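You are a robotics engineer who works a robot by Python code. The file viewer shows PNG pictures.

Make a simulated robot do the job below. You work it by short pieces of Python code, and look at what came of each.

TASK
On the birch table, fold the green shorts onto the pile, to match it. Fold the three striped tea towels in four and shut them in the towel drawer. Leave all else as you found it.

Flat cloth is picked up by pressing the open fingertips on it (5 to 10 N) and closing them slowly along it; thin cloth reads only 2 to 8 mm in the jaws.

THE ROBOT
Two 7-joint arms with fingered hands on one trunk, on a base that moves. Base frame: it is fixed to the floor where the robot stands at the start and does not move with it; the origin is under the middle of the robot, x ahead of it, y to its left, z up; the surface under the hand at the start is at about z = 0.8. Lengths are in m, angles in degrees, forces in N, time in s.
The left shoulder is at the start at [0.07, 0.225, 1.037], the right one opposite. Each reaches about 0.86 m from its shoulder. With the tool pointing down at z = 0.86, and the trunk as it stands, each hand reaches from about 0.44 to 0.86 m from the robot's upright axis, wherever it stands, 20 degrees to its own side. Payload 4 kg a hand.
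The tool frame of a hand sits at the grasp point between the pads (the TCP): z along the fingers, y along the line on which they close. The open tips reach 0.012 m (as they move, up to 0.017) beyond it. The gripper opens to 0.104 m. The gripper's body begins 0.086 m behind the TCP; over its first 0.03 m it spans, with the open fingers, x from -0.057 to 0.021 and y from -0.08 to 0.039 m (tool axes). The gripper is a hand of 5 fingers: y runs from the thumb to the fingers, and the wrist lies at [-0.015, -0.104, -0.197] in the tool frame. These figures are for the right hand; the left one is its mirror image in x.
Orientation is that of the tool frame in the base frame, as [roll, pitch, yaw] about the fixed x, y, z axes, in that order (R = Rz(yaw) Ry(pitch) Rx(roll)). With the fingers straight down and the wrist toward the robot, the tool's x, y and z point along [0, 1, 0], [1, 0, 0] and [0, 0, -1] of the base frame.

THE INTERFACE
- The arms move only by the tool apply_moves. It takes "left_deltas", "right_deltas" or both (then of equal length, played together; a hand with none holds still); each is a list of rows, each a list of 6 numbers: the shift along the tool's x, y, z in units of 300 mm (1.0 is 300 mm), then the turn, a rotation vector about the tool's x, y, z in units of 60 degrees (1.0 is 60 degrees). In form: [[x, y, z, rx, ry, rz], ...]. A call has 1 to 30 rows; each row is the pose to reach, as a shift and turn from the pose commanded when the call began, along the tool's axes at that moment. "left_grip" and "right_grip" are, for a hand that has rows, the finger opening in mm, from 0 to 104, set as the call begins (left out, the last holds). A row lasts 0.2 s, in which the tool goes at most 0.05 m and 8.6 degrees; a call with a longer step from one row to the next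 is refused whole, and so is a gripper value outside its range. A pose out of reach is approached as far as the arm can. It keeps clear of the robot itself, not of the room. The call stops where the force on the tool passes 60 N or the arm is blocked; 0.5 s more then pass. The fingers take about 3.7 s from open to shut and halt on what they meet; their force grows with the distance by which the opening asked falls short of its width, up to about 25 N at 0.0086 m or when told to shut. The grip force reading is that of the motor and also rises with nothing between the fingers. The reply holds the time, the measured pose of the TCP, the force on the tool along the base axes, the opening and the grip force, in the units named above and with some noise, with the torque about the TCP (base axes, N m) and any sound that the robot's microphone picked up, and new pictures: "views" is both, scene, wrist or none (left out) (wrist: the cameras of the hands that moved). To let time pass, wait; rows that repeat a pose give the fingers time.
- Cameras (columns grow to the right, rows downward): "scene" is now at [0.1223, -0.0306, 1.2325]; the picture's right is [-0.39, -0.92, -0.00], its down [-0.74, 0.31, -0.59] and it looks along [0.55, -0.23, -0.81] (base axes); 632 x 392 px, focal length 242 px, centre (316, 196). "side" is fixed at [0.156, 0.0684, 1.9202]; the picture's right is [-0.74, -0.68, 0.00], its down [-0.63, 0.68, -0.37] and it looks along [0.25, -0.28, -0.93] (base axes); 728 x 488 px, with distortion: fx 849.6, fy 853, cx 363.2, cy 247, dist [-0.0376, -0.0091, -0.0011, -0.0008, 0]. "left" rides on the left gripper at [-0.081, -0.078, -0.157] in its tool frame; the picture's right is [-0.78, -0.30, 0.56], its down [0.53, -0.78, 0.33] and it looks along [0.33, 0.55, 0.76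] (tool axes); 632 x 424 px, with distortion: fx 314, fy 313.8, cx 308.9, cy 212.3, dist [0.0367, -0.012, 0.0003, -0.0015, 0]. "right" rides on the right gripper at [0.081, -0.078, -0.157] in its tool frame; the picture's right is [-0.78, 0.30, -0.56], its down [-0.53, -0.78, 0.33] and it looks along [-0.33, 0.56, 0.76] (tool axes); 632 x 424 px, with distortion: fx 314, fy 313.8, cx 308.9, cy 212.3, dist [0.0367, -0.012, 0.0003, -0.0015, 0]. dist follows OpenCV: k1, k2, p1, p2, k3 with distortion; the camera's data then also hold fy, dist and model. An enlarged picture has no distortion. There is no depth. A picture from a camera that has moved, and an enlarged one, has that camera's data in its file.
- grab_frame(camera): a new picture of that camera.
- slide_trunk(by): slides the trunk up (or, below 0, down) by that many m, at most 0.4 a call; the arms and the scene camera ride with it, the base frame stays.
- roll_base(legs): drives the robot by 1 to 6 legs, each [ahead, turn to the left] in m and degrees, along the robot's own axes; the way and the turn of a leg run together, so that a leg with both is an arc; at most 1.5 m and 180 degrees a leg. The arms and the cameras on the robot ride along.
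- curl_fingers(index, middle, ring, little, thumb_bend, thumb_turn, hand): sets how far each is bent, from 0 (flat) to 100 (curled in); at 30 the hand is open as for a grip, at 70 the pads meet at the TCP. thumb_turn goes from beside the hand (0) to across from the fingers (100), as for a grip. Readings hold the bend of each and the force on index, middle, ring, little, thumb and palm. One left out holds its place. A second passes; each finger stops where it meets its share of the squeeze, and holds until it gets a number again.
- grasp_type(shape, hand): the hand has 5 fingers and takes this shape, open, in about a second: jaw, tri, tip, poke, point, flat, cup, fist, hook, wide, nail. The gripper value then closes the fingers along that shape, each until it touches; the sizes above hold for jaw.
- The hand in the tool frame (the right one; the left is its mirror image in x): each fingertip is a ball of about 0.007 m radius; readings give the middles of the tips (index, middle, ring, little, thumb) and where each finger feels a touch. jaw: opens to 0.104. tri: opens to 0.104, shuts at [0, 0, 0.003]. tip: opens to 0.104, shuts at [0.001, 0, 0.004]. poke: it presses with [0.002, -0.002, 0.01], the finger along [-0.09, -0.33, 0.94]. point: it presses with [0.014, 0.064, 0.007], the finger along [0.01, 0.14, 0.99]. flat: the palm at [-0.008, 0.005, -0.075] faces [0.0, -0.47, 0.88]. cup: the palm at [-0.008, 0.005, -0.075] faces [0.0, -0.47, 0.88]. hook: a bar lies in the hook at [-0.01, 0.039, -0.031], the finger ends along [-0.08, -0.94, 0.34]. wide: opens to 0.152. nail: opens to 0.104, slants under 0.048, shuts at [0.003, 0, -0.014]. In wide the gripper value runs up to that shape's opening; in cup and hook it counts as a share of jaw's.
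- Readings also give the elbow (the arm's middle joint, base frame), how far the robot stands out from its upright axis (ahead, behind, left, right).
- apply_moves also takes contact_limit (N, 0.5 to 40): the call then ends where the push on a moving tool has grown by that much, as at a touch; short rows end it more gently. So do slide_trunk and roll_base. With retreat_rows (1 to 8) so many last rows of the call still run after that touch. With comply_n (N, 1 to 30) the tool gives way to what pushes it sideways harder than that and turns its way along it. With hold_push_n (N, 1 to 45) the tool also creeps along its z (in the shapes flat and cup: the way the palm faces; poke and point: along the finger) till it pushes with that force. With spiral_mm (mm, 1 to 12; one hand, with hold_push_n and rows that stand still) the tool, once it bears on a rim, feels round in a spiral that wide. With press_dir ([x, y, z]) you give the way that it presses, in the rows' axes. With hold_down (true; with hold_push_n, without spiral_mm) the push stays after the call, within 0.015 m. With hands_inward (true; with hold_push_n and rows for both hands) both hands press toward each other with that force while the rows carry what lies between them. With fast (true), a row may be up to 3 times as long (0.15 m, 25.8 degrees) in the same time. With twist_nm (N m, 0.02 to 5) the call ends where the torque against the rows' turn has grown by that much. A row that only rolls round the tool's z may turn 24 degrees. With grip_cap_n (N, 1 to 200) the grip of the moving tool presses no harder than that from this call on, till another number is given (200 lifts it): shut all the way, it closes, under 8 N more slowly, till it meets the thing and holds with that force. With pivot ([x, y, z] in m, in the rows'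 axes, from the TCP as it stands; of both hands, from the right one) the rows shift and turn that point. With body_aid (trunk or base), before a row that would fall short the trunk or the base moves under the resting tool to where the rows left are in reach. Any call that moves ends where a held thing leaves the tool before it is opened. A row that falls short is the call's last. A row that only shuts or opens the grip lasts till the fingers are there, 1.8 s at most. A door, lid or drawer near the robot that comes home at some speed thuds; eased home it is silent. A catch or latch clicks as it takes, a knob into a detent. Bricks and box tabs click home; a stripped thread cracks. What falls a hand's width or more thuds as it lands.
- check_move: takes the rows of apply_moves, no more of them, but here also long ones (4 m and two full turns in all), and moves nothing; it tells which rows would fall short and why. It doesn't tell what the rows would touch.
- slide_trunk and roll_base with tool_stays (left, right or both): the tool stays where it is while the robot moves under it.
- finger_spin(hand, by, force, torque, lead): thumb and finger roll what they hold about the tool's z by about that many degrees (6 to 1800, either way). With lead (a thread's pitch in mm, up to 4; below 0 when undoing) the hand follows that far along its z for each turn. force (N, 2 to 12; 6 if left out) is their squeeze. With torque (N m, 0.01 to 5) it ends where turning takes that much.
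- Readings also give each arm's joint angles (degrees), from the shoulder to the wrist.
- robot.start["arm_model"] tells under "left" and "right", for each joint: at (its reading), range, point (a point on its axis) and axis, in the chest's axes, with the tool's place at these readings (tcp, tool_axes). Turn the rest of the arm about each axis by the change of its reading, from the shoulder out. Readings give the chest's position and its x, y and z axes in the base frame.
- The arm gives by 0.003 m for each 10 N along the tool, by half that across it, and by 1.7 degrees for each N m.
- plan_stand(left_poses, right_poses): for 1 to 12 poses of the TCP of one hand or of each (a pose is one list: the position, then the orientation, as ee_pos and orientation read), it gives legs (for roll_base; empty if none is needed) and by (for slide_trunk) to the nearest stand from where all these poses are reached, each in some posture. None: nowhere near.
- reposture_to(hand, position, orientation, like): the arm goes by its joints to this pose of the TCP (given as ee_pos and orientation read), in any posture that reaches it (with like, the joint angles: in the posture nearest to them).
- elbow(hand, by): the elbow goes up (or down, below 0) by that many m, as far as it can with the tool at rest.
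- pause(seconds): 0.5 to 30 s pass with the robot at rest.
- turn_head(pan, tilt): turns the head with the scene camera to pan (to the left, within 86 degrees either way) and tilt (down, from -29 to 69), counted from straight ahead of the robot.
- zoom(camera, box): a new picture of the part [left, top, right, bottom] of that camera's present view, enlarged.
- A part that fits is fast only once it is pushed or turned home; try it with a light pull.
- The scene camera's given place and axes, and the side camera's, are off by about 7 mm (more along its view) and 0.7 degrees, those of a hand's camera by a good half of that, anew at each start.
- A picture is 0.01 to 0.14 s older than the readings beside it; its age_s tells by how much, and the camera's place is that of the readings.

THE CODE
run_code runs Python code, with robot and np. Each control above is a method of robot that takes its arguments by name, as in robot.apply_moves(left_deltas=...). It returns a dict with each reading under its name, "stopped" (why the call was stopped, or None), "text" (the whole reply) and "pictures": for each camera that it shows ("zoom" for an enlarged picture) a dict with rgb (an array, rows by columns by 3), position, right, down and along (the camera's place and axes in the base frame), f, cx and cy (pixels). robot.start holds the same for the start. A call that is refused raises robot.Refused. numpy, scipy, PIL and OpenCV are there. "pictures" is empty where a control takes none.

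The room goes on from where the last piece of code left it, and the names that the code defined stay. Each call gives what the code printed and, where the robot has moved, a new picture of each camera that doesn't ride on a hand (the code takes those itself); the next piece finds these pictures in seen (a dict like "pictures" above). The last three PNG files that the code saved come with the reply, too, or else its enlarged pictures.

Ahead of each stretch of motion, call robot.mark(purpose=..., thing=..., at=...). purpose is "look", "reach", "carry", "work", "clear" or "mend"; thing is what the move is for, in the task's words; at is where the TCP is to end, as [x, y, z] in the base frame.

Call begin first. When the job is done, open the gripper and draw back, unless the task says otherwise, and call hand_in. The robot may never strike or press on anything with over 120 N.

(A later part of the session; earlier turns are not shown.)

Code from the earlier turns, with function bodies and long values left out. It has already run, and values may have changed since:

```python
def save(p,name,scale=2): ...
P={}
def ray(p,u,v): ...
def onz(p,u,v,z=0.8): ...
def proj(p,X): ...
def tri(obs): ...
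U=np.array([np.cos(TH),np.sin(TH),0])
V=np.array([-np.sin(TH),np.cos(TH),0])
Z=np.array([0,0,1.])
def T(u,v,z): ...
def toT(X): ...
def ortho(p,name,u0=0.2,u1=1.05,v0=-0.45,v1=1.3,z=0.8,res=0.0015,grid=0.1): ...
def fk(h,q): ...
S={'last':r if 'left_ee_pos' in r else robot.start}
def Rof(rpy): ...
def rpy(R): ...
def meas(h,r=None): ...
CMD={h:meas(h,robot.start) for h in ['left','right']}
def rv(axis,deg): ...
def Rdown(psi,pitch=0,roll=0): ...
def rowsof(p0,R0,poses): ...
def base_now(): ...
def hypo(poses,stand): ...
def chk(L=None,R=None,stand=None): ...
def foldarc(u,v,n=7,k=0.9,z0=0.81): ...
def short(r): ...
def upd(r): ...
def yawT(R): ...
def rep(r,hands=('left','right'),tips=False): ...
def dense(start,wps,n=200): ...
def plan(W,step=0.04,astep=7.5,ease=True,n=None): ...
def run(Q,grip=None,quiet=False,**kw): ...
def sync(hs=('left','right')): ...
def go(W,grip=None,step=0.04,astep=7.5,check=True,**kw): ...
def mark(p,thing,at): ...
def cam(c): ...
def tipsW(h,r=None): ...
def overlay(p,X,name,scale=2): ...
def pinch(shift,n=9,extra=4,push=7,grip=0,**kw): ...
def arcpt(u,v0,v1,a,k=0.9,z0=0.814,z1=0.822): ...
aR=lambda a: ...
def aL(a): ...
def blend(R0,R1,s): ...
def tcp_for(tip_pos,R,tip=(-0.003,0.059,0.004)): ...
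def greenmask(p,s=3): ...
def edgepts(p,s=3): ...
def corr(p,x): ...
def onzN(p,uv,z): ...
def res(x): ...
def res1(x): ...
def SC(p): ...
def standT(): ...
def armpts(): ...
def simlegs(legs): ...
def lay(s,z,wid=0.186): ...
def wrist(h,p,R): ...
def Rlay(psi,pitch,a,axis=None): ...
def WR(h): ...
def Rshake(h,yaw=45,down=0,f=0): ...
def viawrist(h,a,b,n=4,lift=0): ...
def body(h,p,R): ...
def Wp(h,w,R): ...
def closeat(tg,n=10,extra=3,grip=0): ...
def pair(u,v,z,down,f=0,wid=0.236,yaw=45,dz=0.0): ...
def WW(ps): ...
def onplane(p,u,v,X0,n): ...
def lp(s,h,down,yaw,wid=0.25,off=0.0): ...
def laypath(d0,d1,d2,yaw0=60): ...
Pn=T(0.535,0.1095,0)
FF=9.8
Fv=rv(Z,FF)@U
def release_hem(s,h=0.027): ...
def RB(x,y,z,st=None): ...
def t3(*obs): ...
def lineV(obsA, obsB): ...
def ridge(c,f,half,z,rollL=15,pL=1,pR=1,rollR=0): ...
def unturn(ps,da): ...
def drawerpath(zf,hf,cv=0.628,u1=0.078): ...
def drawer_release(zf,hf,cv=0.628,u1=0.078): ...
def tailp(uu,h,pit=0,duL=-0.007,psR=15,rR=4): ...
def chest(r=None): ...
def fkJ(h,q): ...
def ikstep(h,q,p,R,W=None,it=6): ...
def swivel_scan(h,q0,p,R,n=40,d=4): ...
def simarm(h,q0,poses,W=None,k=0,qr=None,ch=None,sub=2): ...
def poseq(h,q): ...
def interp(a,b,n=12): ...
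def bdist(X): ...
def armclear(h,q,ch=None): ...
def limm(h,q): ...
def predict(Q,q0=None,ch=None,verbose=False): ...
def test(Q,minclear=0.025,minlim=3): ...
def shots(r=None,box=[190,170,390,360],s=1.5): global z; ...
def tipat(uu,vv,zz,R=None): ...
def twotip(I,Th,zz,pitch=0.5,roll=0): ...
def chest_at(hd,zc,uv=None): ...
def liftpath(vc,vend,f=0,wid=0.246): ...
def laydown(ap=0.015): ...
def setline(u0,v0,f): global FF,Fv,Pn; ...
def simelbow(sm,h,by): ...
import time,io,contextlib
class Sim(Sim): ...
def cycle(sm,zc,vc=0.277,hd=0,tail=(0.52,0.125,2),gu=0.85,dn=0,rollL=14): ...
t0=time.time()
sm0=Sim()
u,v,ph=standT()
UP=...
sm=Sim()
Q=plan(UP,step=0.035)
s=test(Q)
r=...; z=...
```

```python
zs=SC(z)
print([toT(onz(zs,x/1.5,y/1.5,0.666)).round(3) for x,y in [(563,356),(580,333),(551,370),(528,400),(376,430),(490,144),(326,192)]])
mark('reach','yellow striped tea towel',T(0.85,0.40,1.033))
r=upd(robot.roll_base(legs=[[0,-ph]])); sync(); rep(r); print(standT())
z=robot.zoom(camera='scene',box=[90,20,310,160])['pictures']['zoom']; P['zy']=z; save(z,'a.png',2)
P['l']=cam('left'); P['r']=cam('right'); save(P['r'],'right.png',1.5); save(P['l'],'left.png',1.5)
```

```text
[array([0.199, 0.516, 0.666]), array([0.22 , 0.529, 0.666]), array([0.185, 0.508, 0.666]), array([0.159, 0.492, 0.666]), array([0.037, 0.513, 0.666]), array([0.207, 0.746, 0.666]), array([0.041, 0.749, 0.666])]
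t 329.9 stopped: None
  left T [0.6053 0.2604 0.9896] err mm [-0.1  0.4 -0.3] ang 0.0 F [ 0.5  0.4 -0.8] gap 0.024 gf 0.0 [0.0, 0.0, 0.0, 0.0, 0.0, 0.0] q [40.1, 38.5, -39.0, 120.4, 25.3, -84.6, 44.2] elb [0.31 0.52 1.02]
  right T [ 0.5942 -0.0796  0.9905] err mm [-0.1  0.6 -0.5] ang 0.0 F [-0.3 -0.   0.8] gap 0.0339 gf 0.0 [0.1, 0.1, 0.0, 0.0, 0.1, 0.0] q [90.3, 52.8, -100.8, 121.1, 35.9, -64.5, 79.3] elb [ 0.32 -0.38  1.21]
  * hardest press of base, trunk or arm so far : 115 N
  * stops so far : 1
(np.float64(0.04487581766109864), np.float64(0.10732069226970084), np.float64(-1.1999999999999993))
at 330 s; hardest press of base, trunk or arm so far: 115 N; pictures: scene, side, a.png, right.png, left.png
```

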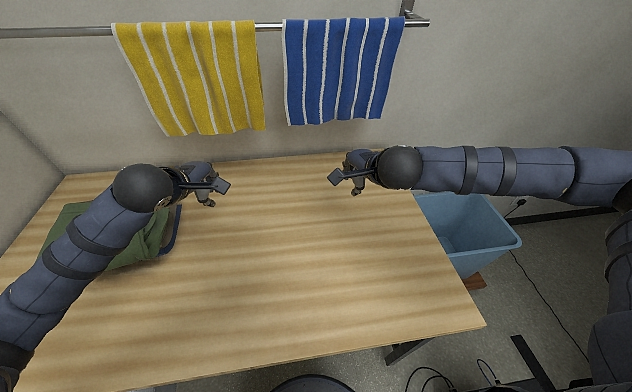

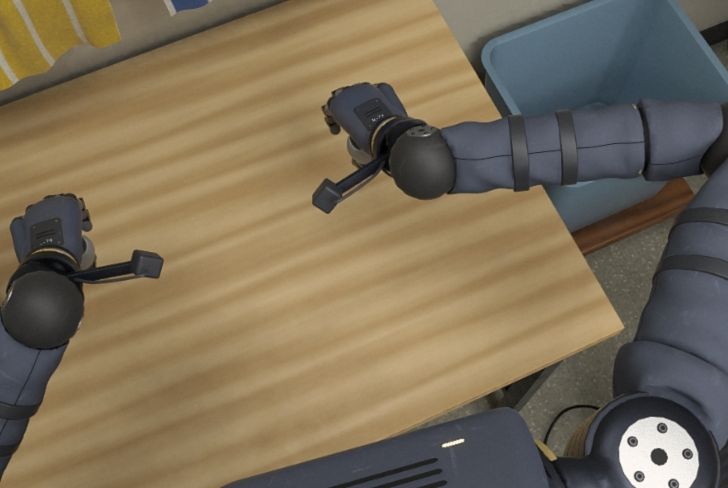

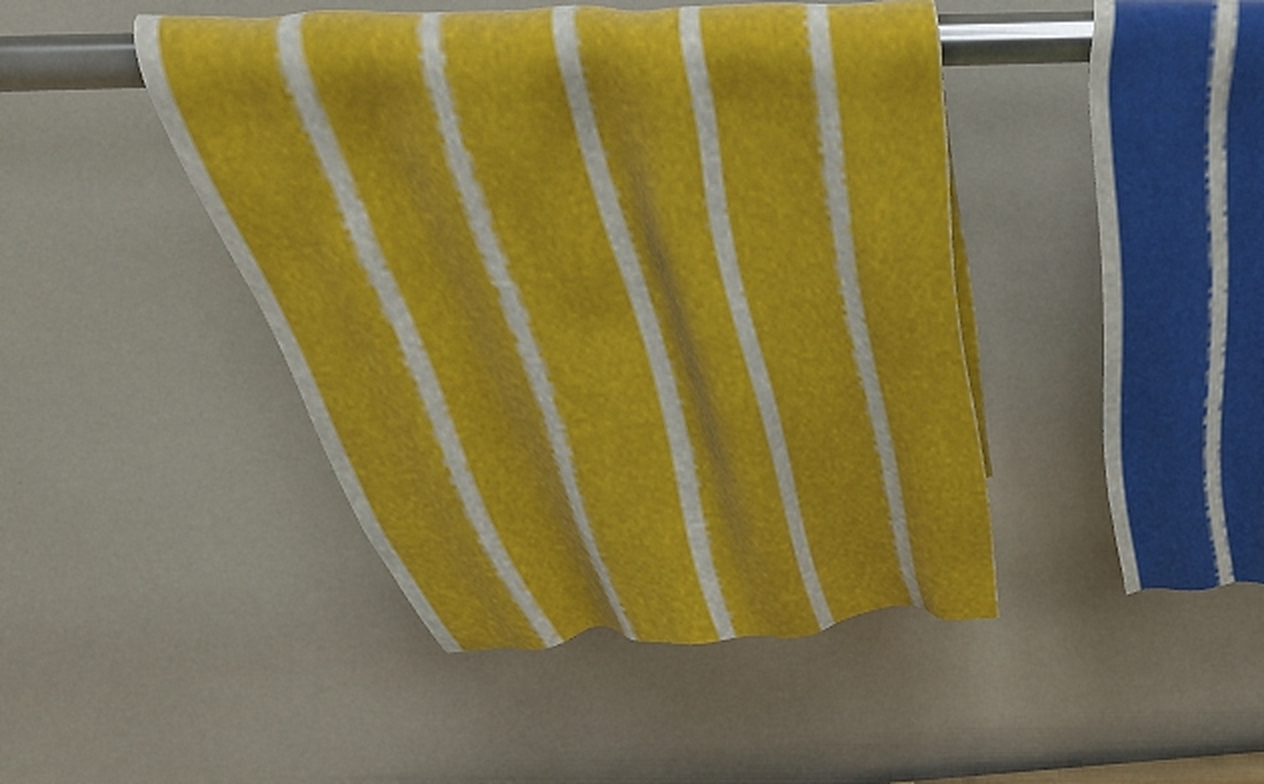

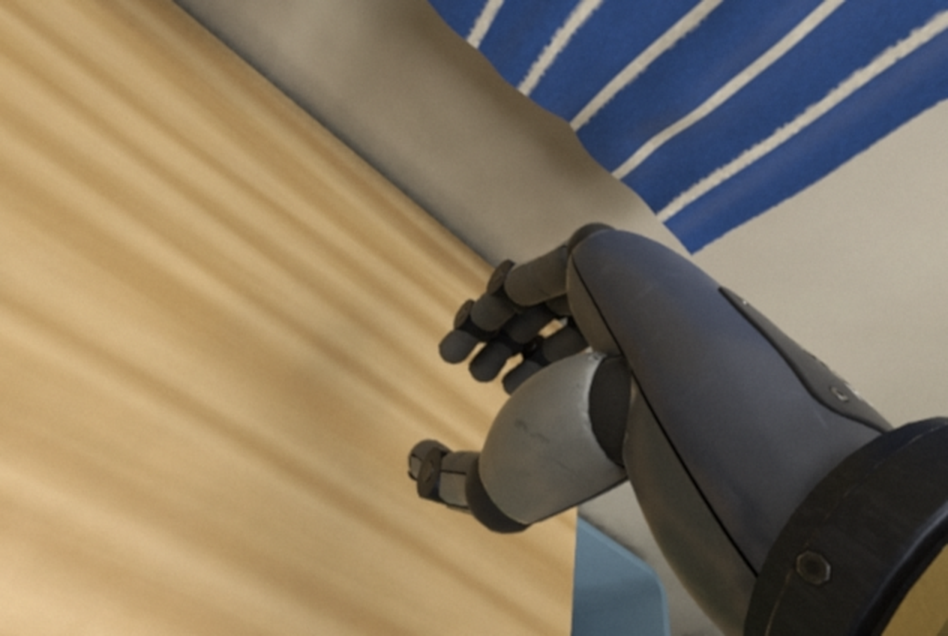

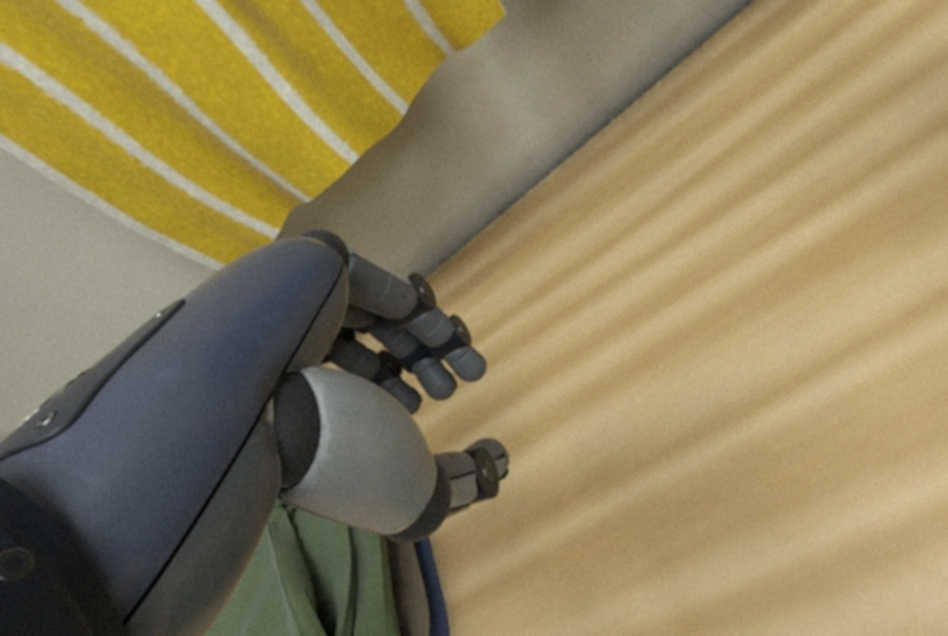

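```python
zs=SC(P['zy']); sd=seen['side']
print('BR',t3((zs,2,998,616),(sd,1,121,43),(P['l'],1.5,505,14)))
print('s5',t3((zs,2,916,605),(sd,1,86,45),(P['l'],1.5,450,55)))
print('s4',t3((zs,2,826,629),(sd,1,53,65),(P['l'],1.5,404,112)))
print('s1',t3((zs,2,554,647),(P['l'],1.5,276,234)))
print('BL',[toT(onplane(zs,445/2,652/2,T(u0,0,0),U)).round(3) for u0 in (0.84,0.85,0.86)])
print('blue BL',t3((zs,2,1127,594),(sd,1,170,15)))
print('back flap',toT(onplane(zs,992/2,476/2,T(0.875,0,0),U)).round(3))
```

```text
BR (array([0.8318, 0.1337, 1.0138]), array([0.0015, 0.0036, 0.0051]))
s5 (array([0.847 , 0.1758, 1.0153]), array([0.0026, 0.0032, 0.0057]))
s4 (array([0.8392, 0.224 , 1.0114]), array([0.0026, 0.0027, 0.005 ]))
s1 (array([0.8435, 0.3616, 1.0116]), array([0.0048, 0.0048]))
BL [array([0.84 , 0.418, 1.014]), array([0.85 , 0.423, 1.007]), array([0.86 , 0.428, 1.001])]
blue BL (array([0.8511, 0.0648, 1.0103]), array([0.0004, 0.0004]))
back flap [0.875 0.129 1.071]
at 330 s; hardest press of base, trunk or arm so far: 115 N; pictures: none, as the robot has not moved
```

```python
DN=17
GL=T(0.846,0.395,1.033); GR=T(0.839,0.158,1.035)
RL_,RR_=Rshake('left',45,DN),Rshake('right',45,DN)
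W={'left':[(GL+T(-0.065,0.018,0.004),Rshake('left',45,DN+4))],'right':[(GR+T(-0.065,-0.016,0.004),Rshake('right',45,DN+4))]}
mark('reach','yellow striped tea towel',GL)
r=go(W,{'left':56,'right':56},views='wrist'); print(S['pred'])
shots(r,[110,70,310,190])
```

```text
t 333.8 stopped: None
  left T [0.7805 0.4136 1.0364] err mm [-0.5  0.6 -0.6] ang 0.2 F [0.3 0.3 0.1] gap 0.0544 gf 0.2 [0.0, 0.0, 0.0, 0.1, 0.1, 0.0] q [31.2, 24.9, 0.8, 86.1, 35.5, -49.7, 81.7] elb [0.29 0.46 0.97]
  right T [0.7739 0.1423 1.039 ] err mm [-0.1  0.3  0. ] ang 0.2 F [-1.5  1.5  1.1] gap 0.055 gf 0.2 [0.0, 0.0, 0.1, 0.0, 0.0, 0.0] q [59.2, 11.1, -64.9, 80.2, -0.2, -57.8, 154.5] elb [ 0.39 -0.17  1.06]
  * left joints allow a turn about the tool's z of : [30.0, -110.0]
  * right joints allow a turn about the tool's z of : [130.0, -70.0]
  * hardest press of base, trunk or arm so far : 115 N
  * stops so far : 1
{'left': {'clear': (0.109, 'table', 4), 'row': 12, 'lim': (24.7, 4), 'limrow': 0, 'q': array([ 31.,  26.,   0.,  86.,  36., -49.,  82.]), 'elb': array([0.294, 0.468, 0.972]), 'minz': np.float64(0.972)}, 'right': {'clear': (0.184, 'rail', 12), 'row': 13, 'lim': (11.1, 7), 'limrow': 13, 'q': array([ 64.,  13., -72.,  80.,   2., -57., 161.]), 'elb': array([ 0.4  , -0.183,  1.078]), 'minz': np.float64(1.078)}}
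at 334 s; hardest press of base, trunk or arm so far: 115 N; pictures: scene, side, right.png, left.png, a.png
```

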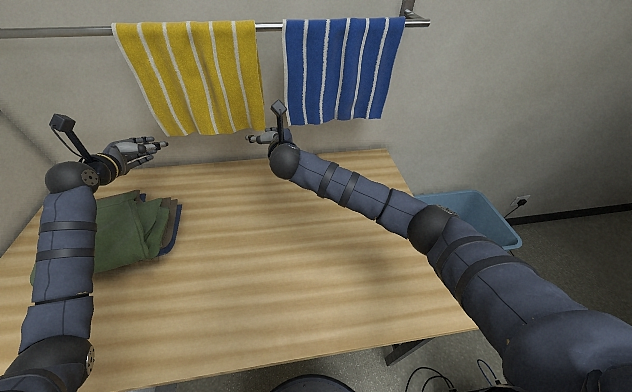

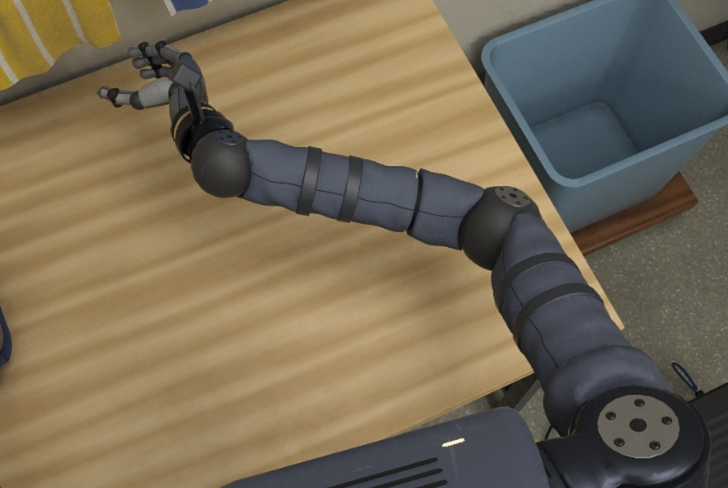

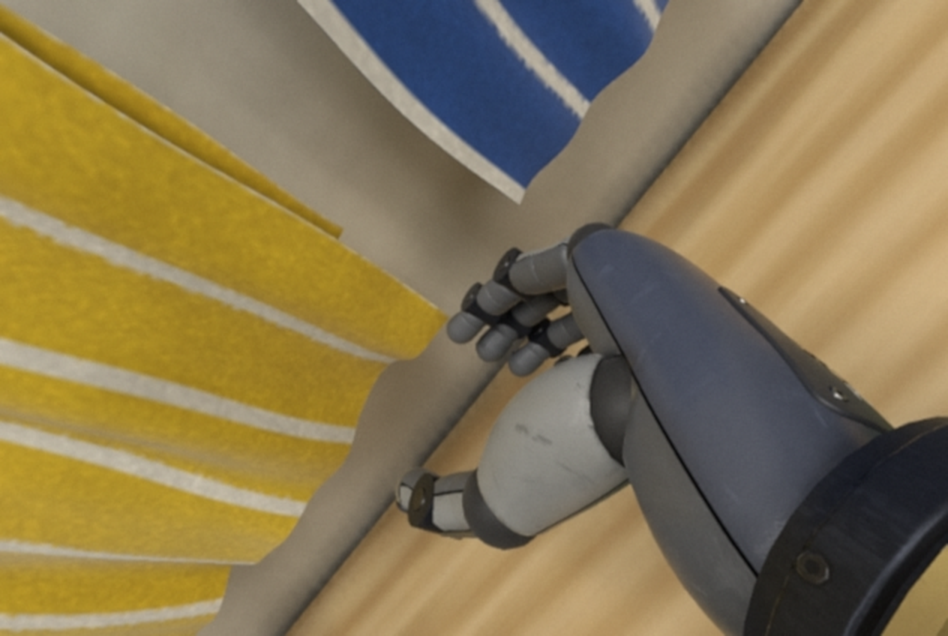

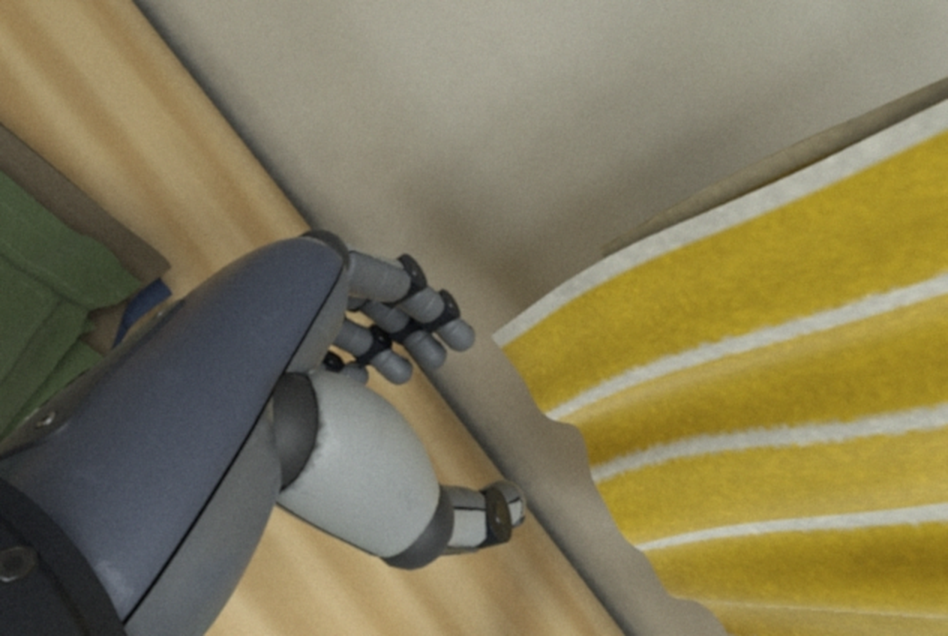

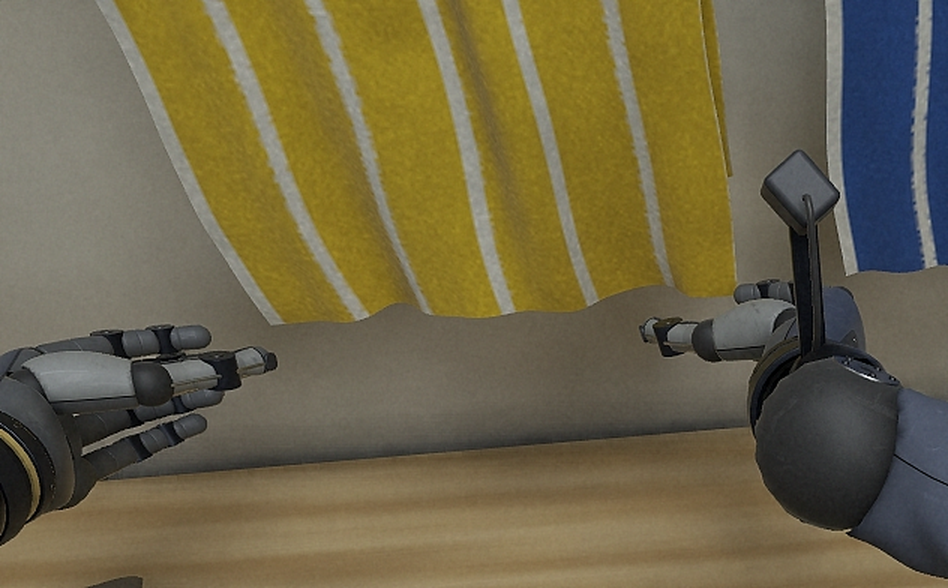

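```python
zs=SC(z); sd=seen['side']
print('BL',t3((zs,1.5,271,324),(P['l'],1.5,493,337)))
print('s1',t3((zs,1.5,362,320),(P['l'],1.5,549,416)))
print('BR',t3((zs,1.5,736,294),(P['r'],1.5,449,316),(sd,1,121,43)))
print('s5',t3((zs,1.5,669,286),(P['r'],1.5,391,362),(sd,1,86,45)))
print('back R',t3((zs,1.5,732,176),(P['r'],1.5,341,235)))
print('blue BL',t3((zs,1.5,846,275),(P['r'],1.5,520,204),(sd,1,170,15)))
print([toT(x).round(3) for x in tipsW('left')[[0,4]]],[toT(x).round(3) for x in tipsW('right')[[0,4]]])
print('check index tips',t3((zs,1.5,200,338),(P['l'],1.5,460,335)),t3((zs,1.5,743,293),(P['r'],1.5,461,329),(sd,1,135,52)))
```

```text
BL (array([0.8425, 0.4175, 1.0152]), array([0.0024, 0.0024]))
s1 (array([0.8405, 0.3641, 1.0145]), array([0.0025, 0.0025]))
BR (array([0.8431, 0.1334, 1.0091]), array([0.0031, 0.0087, 0.0059]))
s5 (array([0.8611, 0.1771, 1.0076]), array([0.0025, 0.0077, 0.0055]))
back R (array([0.8827, 0.1276, 1.071 ]), array([0.0037, 0.0037]))
blue BL (array([0.8437, 0.0625, 1.0192]), array([0.0042, 0.0065, 0.0033]))
[array([0.808, 0.436, 1.032]), array([0.759, 0.386, 1.045])] [array([0.801, 0.12 , 1.035]), array([0.752, 0.17 , 1.047])]
check index tips (array([0.8001, 0.437 , 1.036 ]), array([0.0026, 0.0026])) (array([0.8004, 0.1247, 1.0357]), array([0.0043, 0.0062, 0.0034]))
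at 334 s; hardest press of base, trunk or arm so far: 115 N; pictures: none, as the robot has not moved
```

```python
GL=T(0.849,0.392,1.034); GR=T(0.850,0.154,1.032)
W={'left':[(GL+T(-0.02,0.022,0),RL_),(GL+T(0.004,0.018,0),RL_),(GL+T(0.006,-0.003,0),RL_)],'right':[(GR+T(-0.02,-0.019,0),RR_),(GR+T(0.004,-0.016,0),RR_),(GR+T(0.006,0.003,0),RR_)]}
r=go(W,step=0.015,views='wrist'); print(S['pred'])
shots(r,[110,70,310,190])
```

```text
t 336.1 stopped: None
  left T [0.8543 0.3899 1.0342] err mm [-0.7  0.9  0.2] ang 0.3 F [-1.2  2.6 -1.9] gap 0.0544 gf 0.1 [0.0, 0.0, 0.1, 0.0, 0.1, 0.0] q [42.7, 19.7, -4.4, 66.2, 35.9, -37.2, 75.3] elb [0.35 0.43 1.  ]
  right T [0.856  0.1574 1.032 ] err mm [0.  0.4 0. ] ang 0.1 F [-0.4  1.6  1.6] gap 0.055 gf 0.1 [0.0, 0.0, 0.1, 0.0, 0.0, 0.1] q [64.4, -0.5, -63.8, 50.4, -5.6, -38.7, 156.6] elb [ 0.41 -0.11  1.08]
  * left joints allow a turn about the tool's z of : [20.0, -80.0]
  * right joints allow a turn about the tool's z of : [70.0, -30.0]
  * hardest press of base, trunk or arm so far : 115 N
  * stops so far : 1
{'left': {'clear': (0.099, 'pile', 7), 'row': 8, 'lim': (42.3, 2), 'limrow': 8, 'q': array([ 43.,  19.,  -4.,  66.,  36., -37.,  74.]), 'elb': array([0.348, 0.432, 1.001]), 'minz': np.float64(0.972)}, 'right': {'clear': (0.128, 'rail', 12), 'row': 6, 'lim': (14.6, 7), 'limrow': 8, 'q': array([ 65.,  -0., -65.,  50.,  -5., -39., 157.]), 'elb': array([ 0.409, -0.108,  1.083]), 'minz': np.float64(1.056)}}
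at 336 s; hardest press of base, trunk or arm so far: 115 N; pictures: scene, side, right.png, left.png, a.png
```

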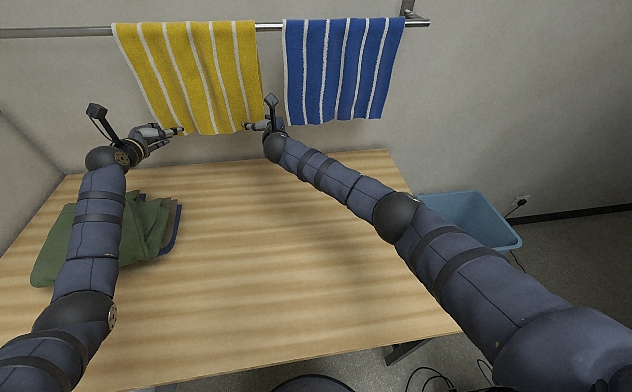

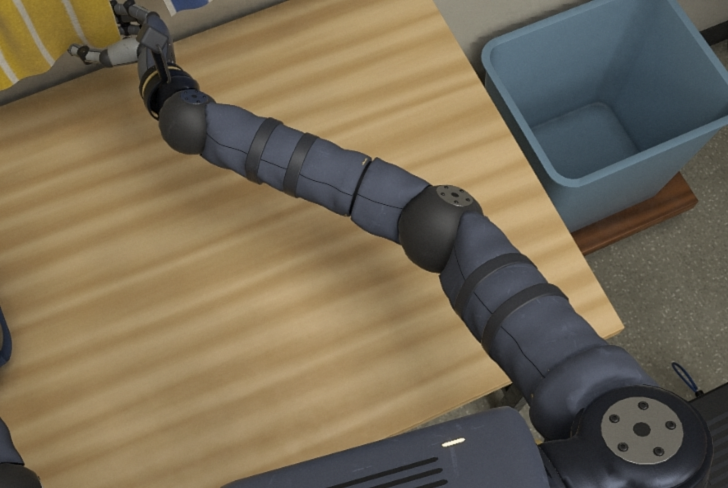

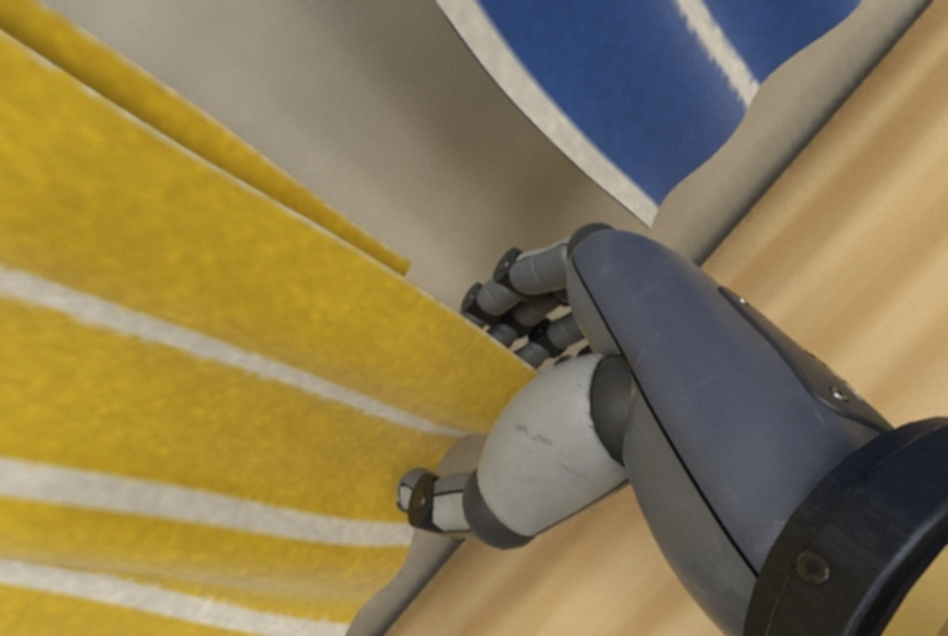

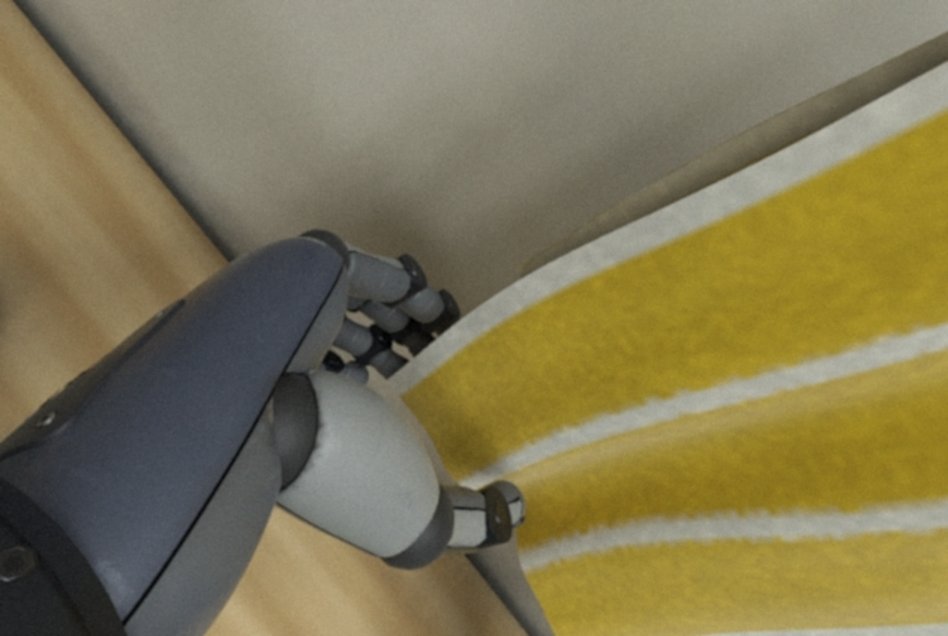

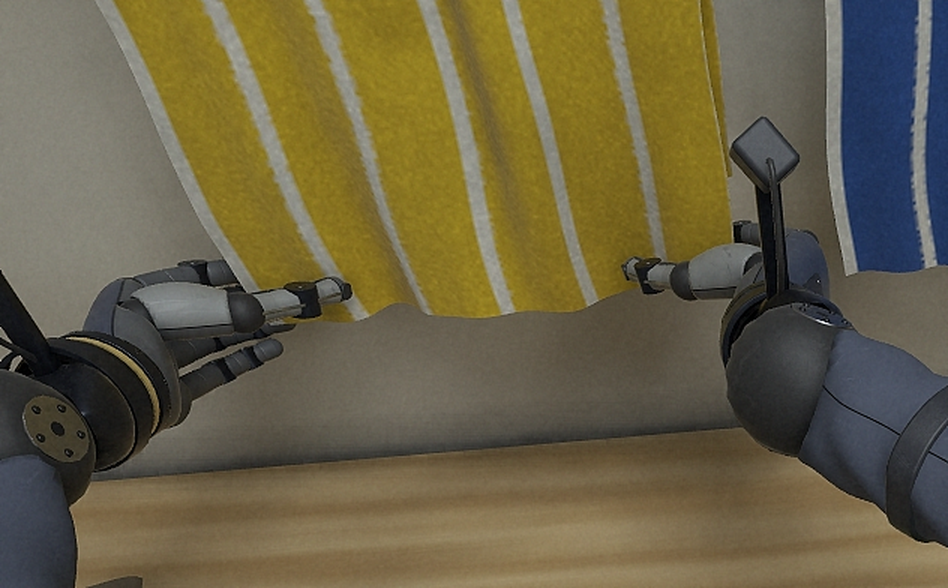

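```python
r=closeat({'left':GL,'right':GR+T(-0.002,0,0)})
vc=0.273
mark('carry','yellow striped tea towel',T(0.585,0.24,1.665))
lpth=liftpath(vc,0.125,wid=0.244); lpth[0]=pair(0.78,vc,1.07,21,0,0.242,45)
if not r['stopped']:
    r=go(WW(lpth[:1]),step=0.025,views='wrist'); shots(r,[110,50,310,190])
```

```text
t 342.3 stopped: None
  left T [0.8488 0.3925 1.0344] err mm [-0.2  0.5  0.4] ang 0.3 F [ 0.5  2.2 -1.4] gap 0.0 gf 24.9 [0.1, 0.1, 0.0, 0.0, 0.1, 0.0] q [41.6, 20.1, -4.0, 67.9, 35.9, -37.9, 75.7] elb [0.34 0.44 1.  ]
  right T [0.8481 0.1547 1.0316] err mm [ 0.1  0.7 -0.4] ang 0.1 F [0.  2.  2.3] gap 0.0 gf 25.1 [0.0, 0.1, 0.0, 0.0, 0.0, 0.0] q [63.3, 1.1, -63.6, 54.1, -5.7, -40.5, 156.4] elb [ 0.41 -0.12  1.08]
  * left_mean force : [1.16, 2.17, -1.15]
  * right_mean force : [0.8, 1.8, 2.28]
  * left joints allow a turn about the tool's z of : [20.0, -80.0]
  * right joints allow a turn about the tool's z of : [80.0, -30.0]
  * hardest press of base, trunk or arm so far : 115 N
  * stops so far : 1
t 344.0 stopped: None
  left T [0.7798 0.3938 1.0698] err mm [-0.2 -0.2 -0.2] ang 0.5 F [ 0.7  1.3 -0.6] gap 0.0 gf 25.1 [0.0, 0.0, 0.0, 0.0, 0.0, 0.0] q [33.7, 23.4, 0.2, 89.9, 31.5, -54.7, 85.8] elb [0.31 0.46 0.98]
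  right T [0.7798 0.1522 1.0694] err mm [-0.2  0.2 -0.6] ang 0.2 F [0.1 0.7 1.3] gap 0.0 gf 24.6 [0.0, 0.1, 0.0, 0.1, 0.1, 0.1] q [62.4, 9.3, -63.9, 79.3, 2.6, -59.7, 152.7] elb [ 0.4  -0.16  1.07]
  * left joints allow a turn about the tool's z of : [40.0, -120.0]
  * right joints allow a turn about the tool's z of : [120.0, -80.0]
  * hardest press of base, trunk or arm so far : 115 N
  * stops so far : 1
at 344 s; hardest press of base, trunk or arm so far: 115 N; pictures: scene, side, right.png, left.png, a.png
```

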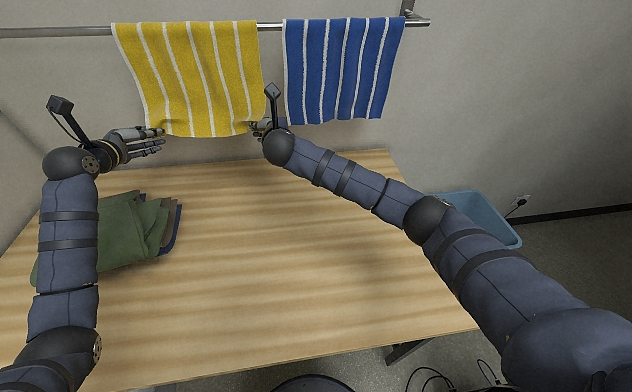

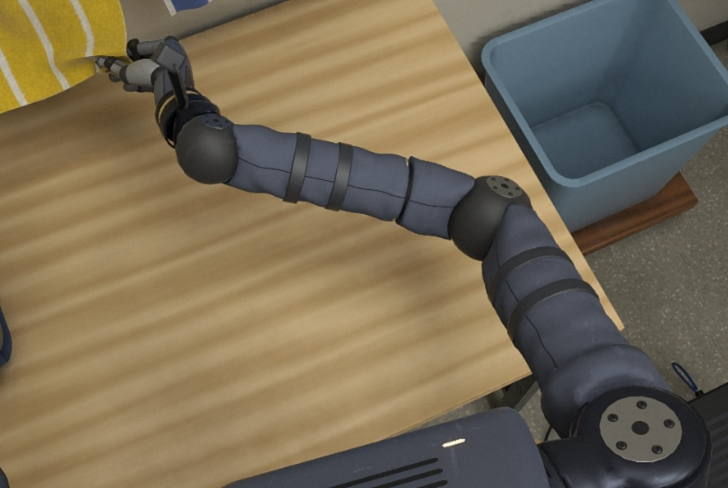

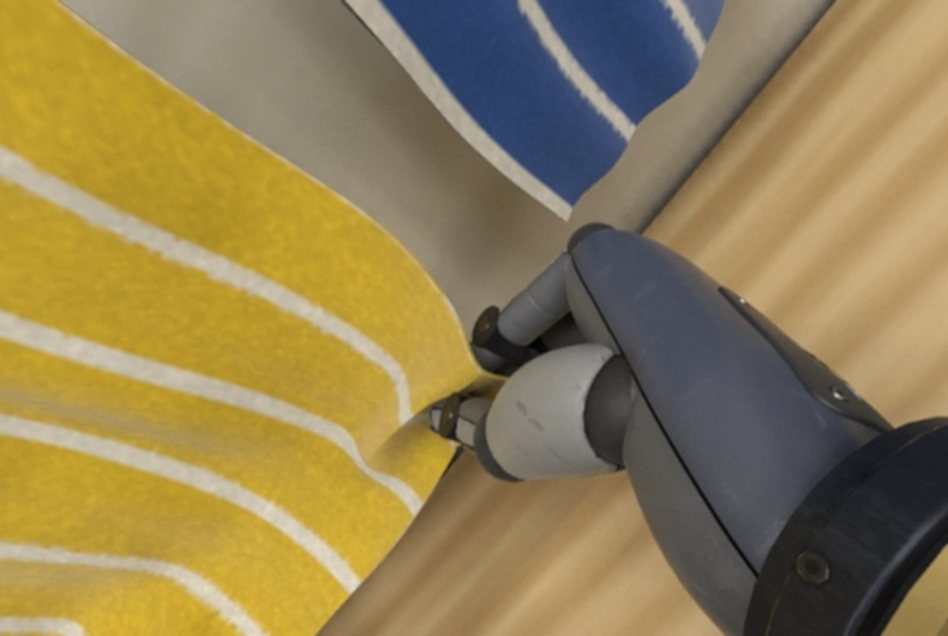

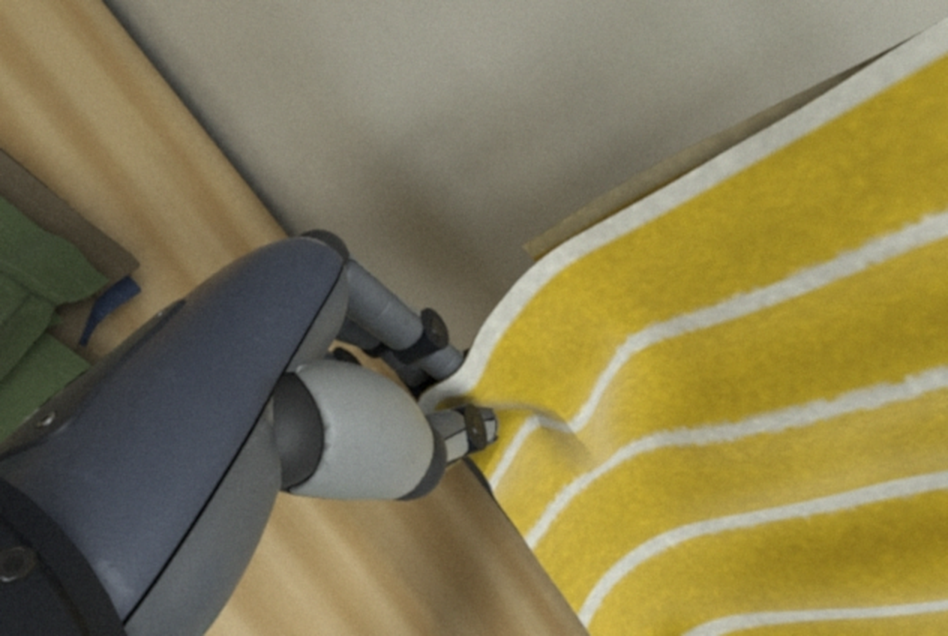

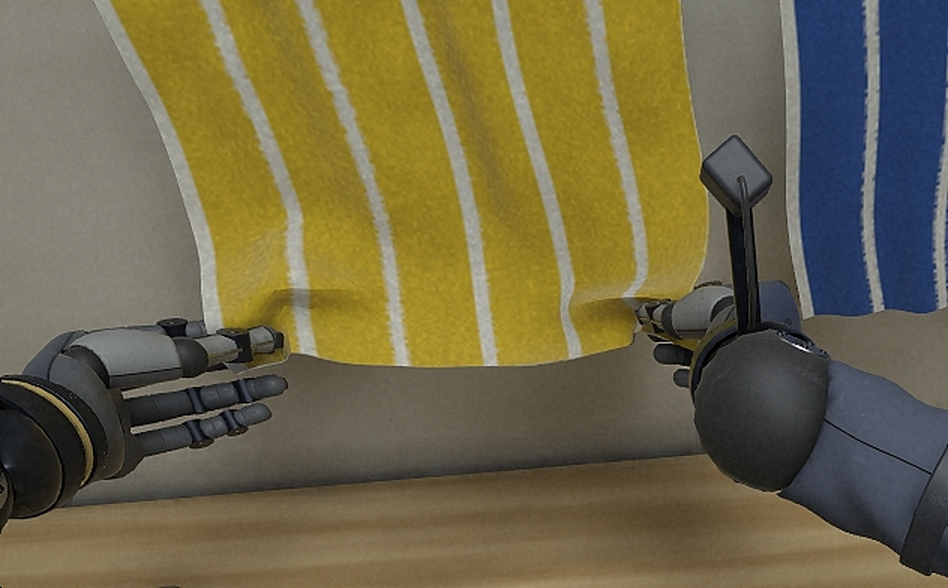

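```python
setline(0.53,0.125,1)
def lp(s,h,down,yaw,wid=0.247,off=0.0):
    c=toT(Pn+s*Fv+off*(rv(Z,FF)@V)); return pair(c[0],c[1],0.801+h,down,FF,wid,yaw)
lpth=[pair(0.71,vc,1.19,30,0,0.243,52),pair(0.69,vc,1.38,35,0,0.244,60),pair(0.655,vc-0.01,1.55,25,0,0.245,60),pair(0.585,vc-0.03,1.66,12,0,0.246,60)]
low=[pair(0.555,0.18,1.50,14,0.5,0.247,66),lp(-0.005,0.48,15,72)]
Q=plan(WW(lpth+low),step=0.035); s=test(Q); print(s,S['pred'],len(Q['left']))
if not s:
    mark('carry','yellow striped tea towel',low[-1][0][0])
    r=run(Q,views='wrist'); shots(r,[120,0,460,392],1.3)
```

```text
{} {'left': {'clear': (0.116, 'table', 4), 'row': 0, 'lim': (6.1, 6), 'limrow': 23, 'q': array([ 43.,  19.,  10., 138.,  55., -98., 105.]), 'elb': array([0.346, 0.435, 1.   ]), 'minz': np.float64(0.979)}, 'right': {'clear': (0.169, 'rail', 14), 'row': 4, 'lim': (9.0, 4), 'limrow': 31, 'q': array([ 49.,  41., -16., 135.,  57., -72., 123.]), 'elb': array([ 0.305, -0.337,  1.064]), 'minz': np.float64(1.064)}} 32
t 352.9 stopped: None
  left T [0.5228 0.2483 1.2814] err mm [-0.1 -0.1  0.4] ang 0.5 F [ 1.9  1.8 -0.9] gap 0.0 gf 24.7 [0.1, 0.0, 0.0, 0.0, 0.0, 0.0] q [40.5, 35.5, 2.9, 137.8, 60.0, -83.9, 114.7] elb [0.31 0.52 1.03]
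  right T [0.5277 0.0011 1.2806] err mm [ 0.6 -0.3 -0.4] ang 0.2 F [-0.2  1.4  2.4] gap 0.0 gf 24.8 [0.0, 0.0, 0.0, 0.0, 0.0, 0.1] q [51.0, 46.1, -20.0, 135.1, 58.0, -67.2, 126.2] elb [ 0.29 -0.36  1.08]
  * left joints allow a turn about the tool's z of : [60.0, -70.0]
  * right joints allow a turn about the tool's z of : [70.0, -360.0]
  * hardest press of base, trunk or arm so far : 115 N
  * stops so far : 1
at 354 s; hardest press of base, trunk or arm so far: 115 N; pictures: scene, side, right.png, left.png, a.png
```

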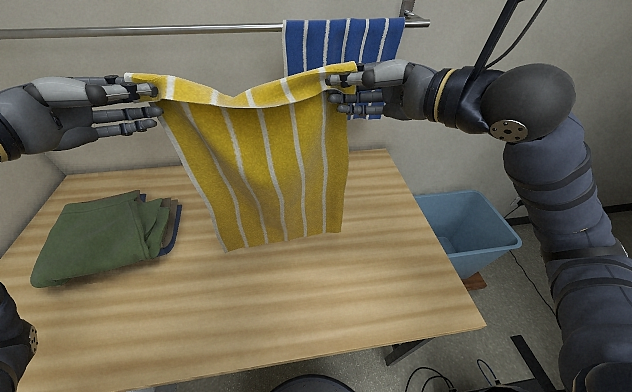

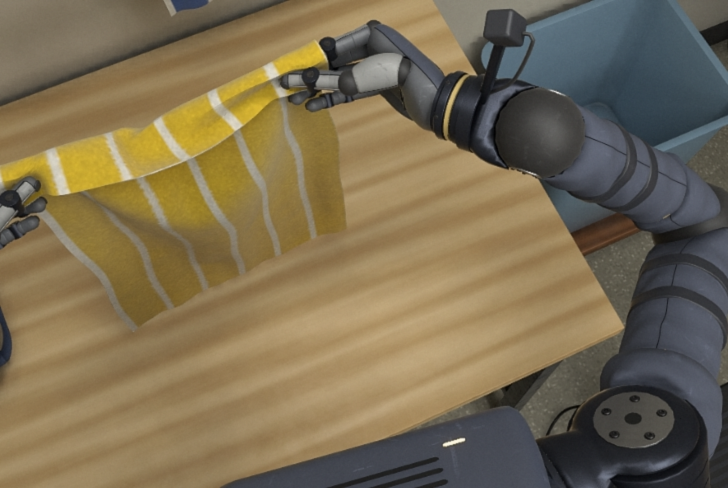

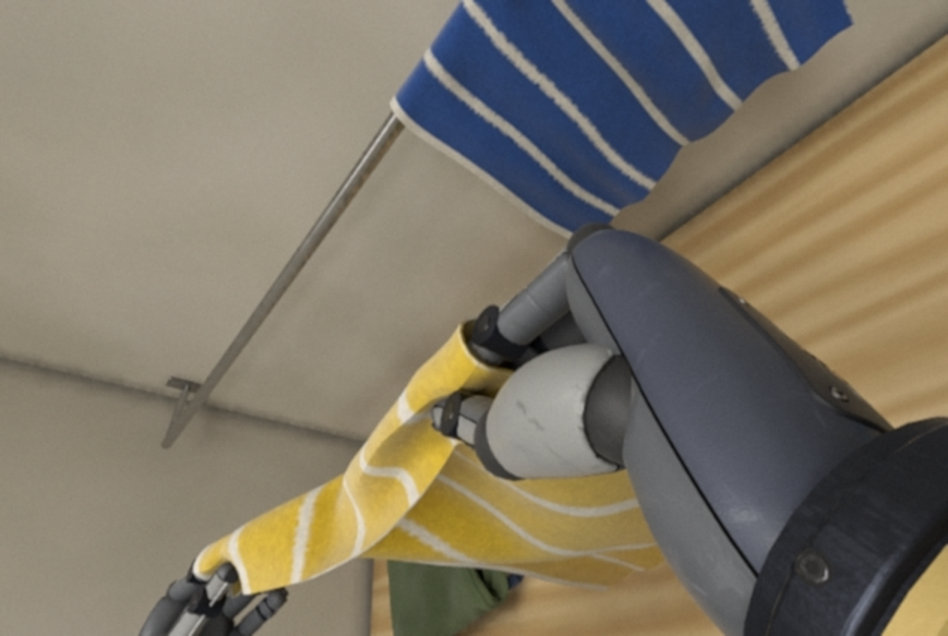

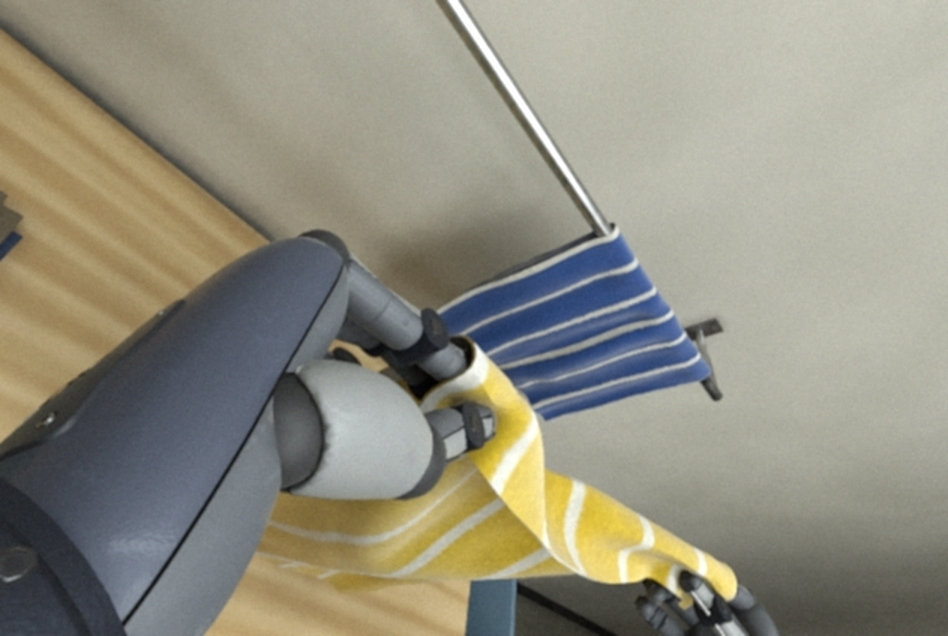

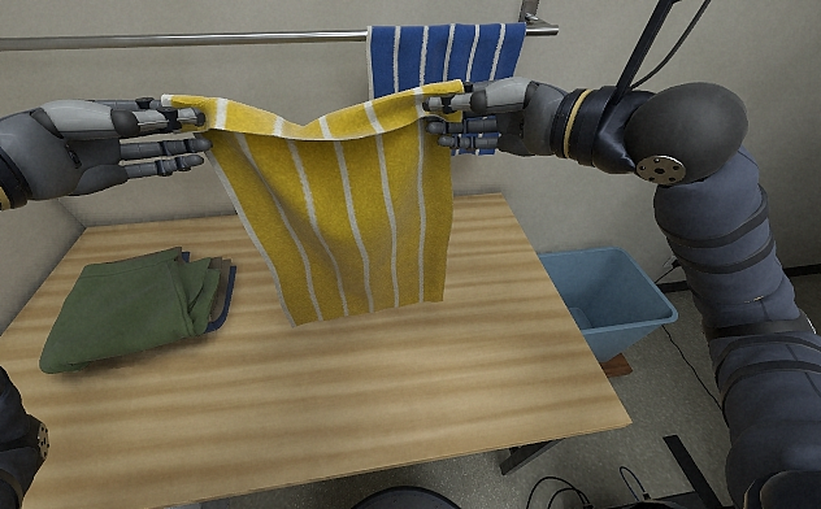

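```python
zz=robot.zoom(camera='scene',box=[205,195,365,275])['pictures']['zoom']; zsd=robot.zoom(camera='side',box=[90,180,390,360])['pictures']['zoom']
save(zz,'a.png',1.5); save(zsd,'b.png',1.5)
```

```text
at 354 s; hardest press of base, trunk or arm so far: 115 N; pictures: a.png, b.png
```

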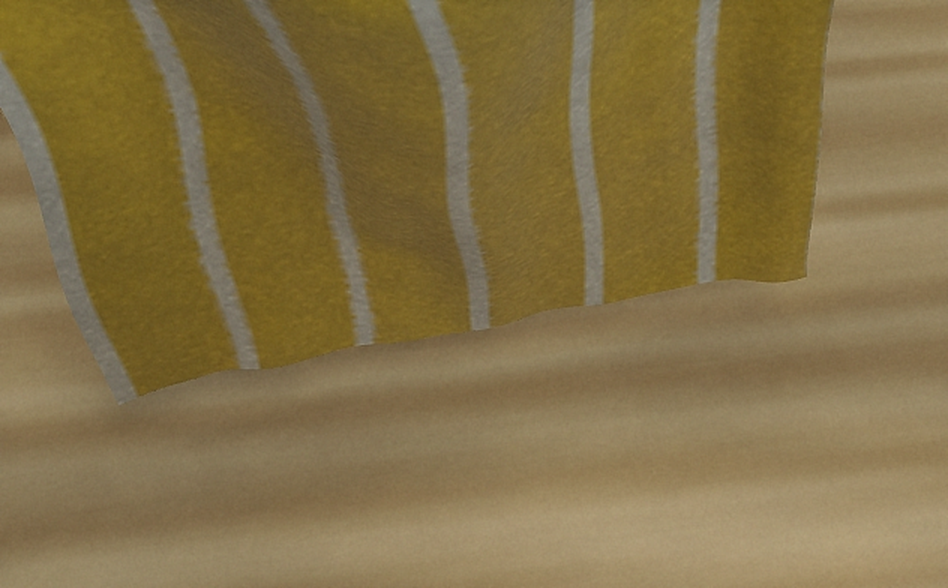

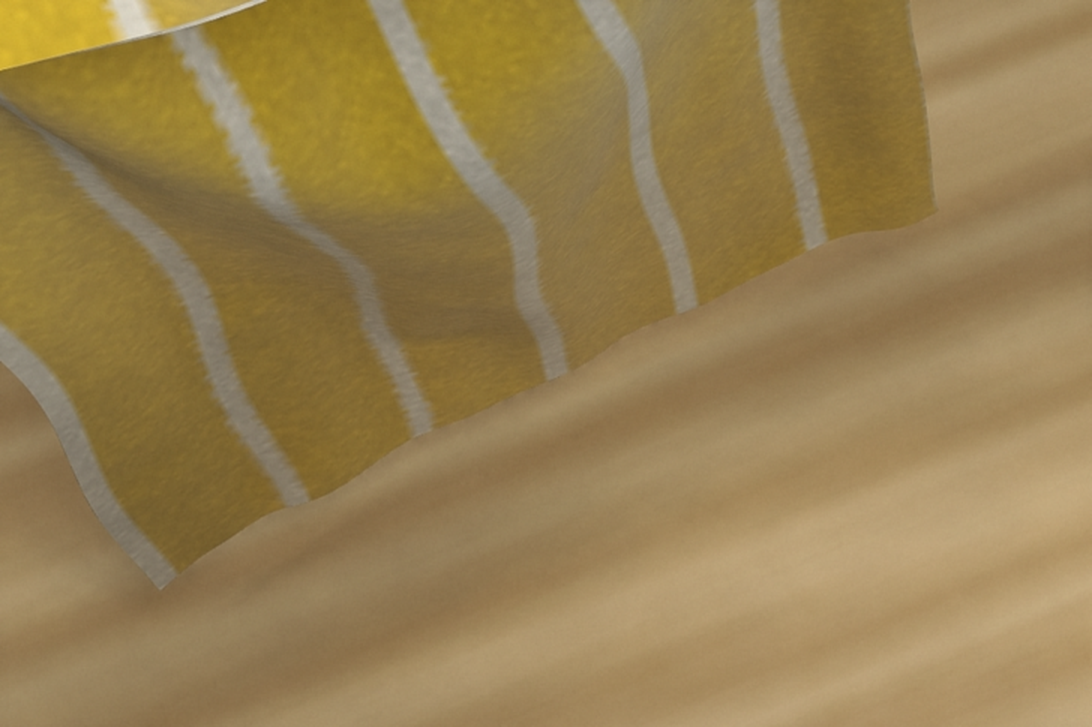

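```python
zs=SC(zz)
for a_,b_ in [((119,404),(161,589)),((250,369),(297,503)),((365,345),(423,434)),((481,328),(557,378)),((594,304),(687,311)),((707,282),(817,246)),((807,277),(935,211))]:
    print(t3((zs,1.5,*a_),(zsd,1.5,*b_)))
```

```text
(array([0.5238, 0.2668, 0.8546]), array([0.0002, 0.0002]))
(array([0.5364, 0.2119, 0.8488]), array([0.0002, 0.0002]))
(array([0.5442, 0.161 , 0.8439]), array([0.0002, 0.0002]))
(array([0.5429, 0.1076, 0.8475]), array([0.0001, 0.0001]))
(array([0.5467, 0.054 , 0.8497]), array([0.0002, 0.0002]))
(array([ 0.5506, -0.0005,  0.8499]), array([0.0002, 0.0002]))
(array([ 0.5431, -0.0464,  0.855 ]), array([0.0003, 0.0003]))
at 354 s; hardest press of base, trunk or arm so far: 115 N; pictures: none, as the robot has not moved
```

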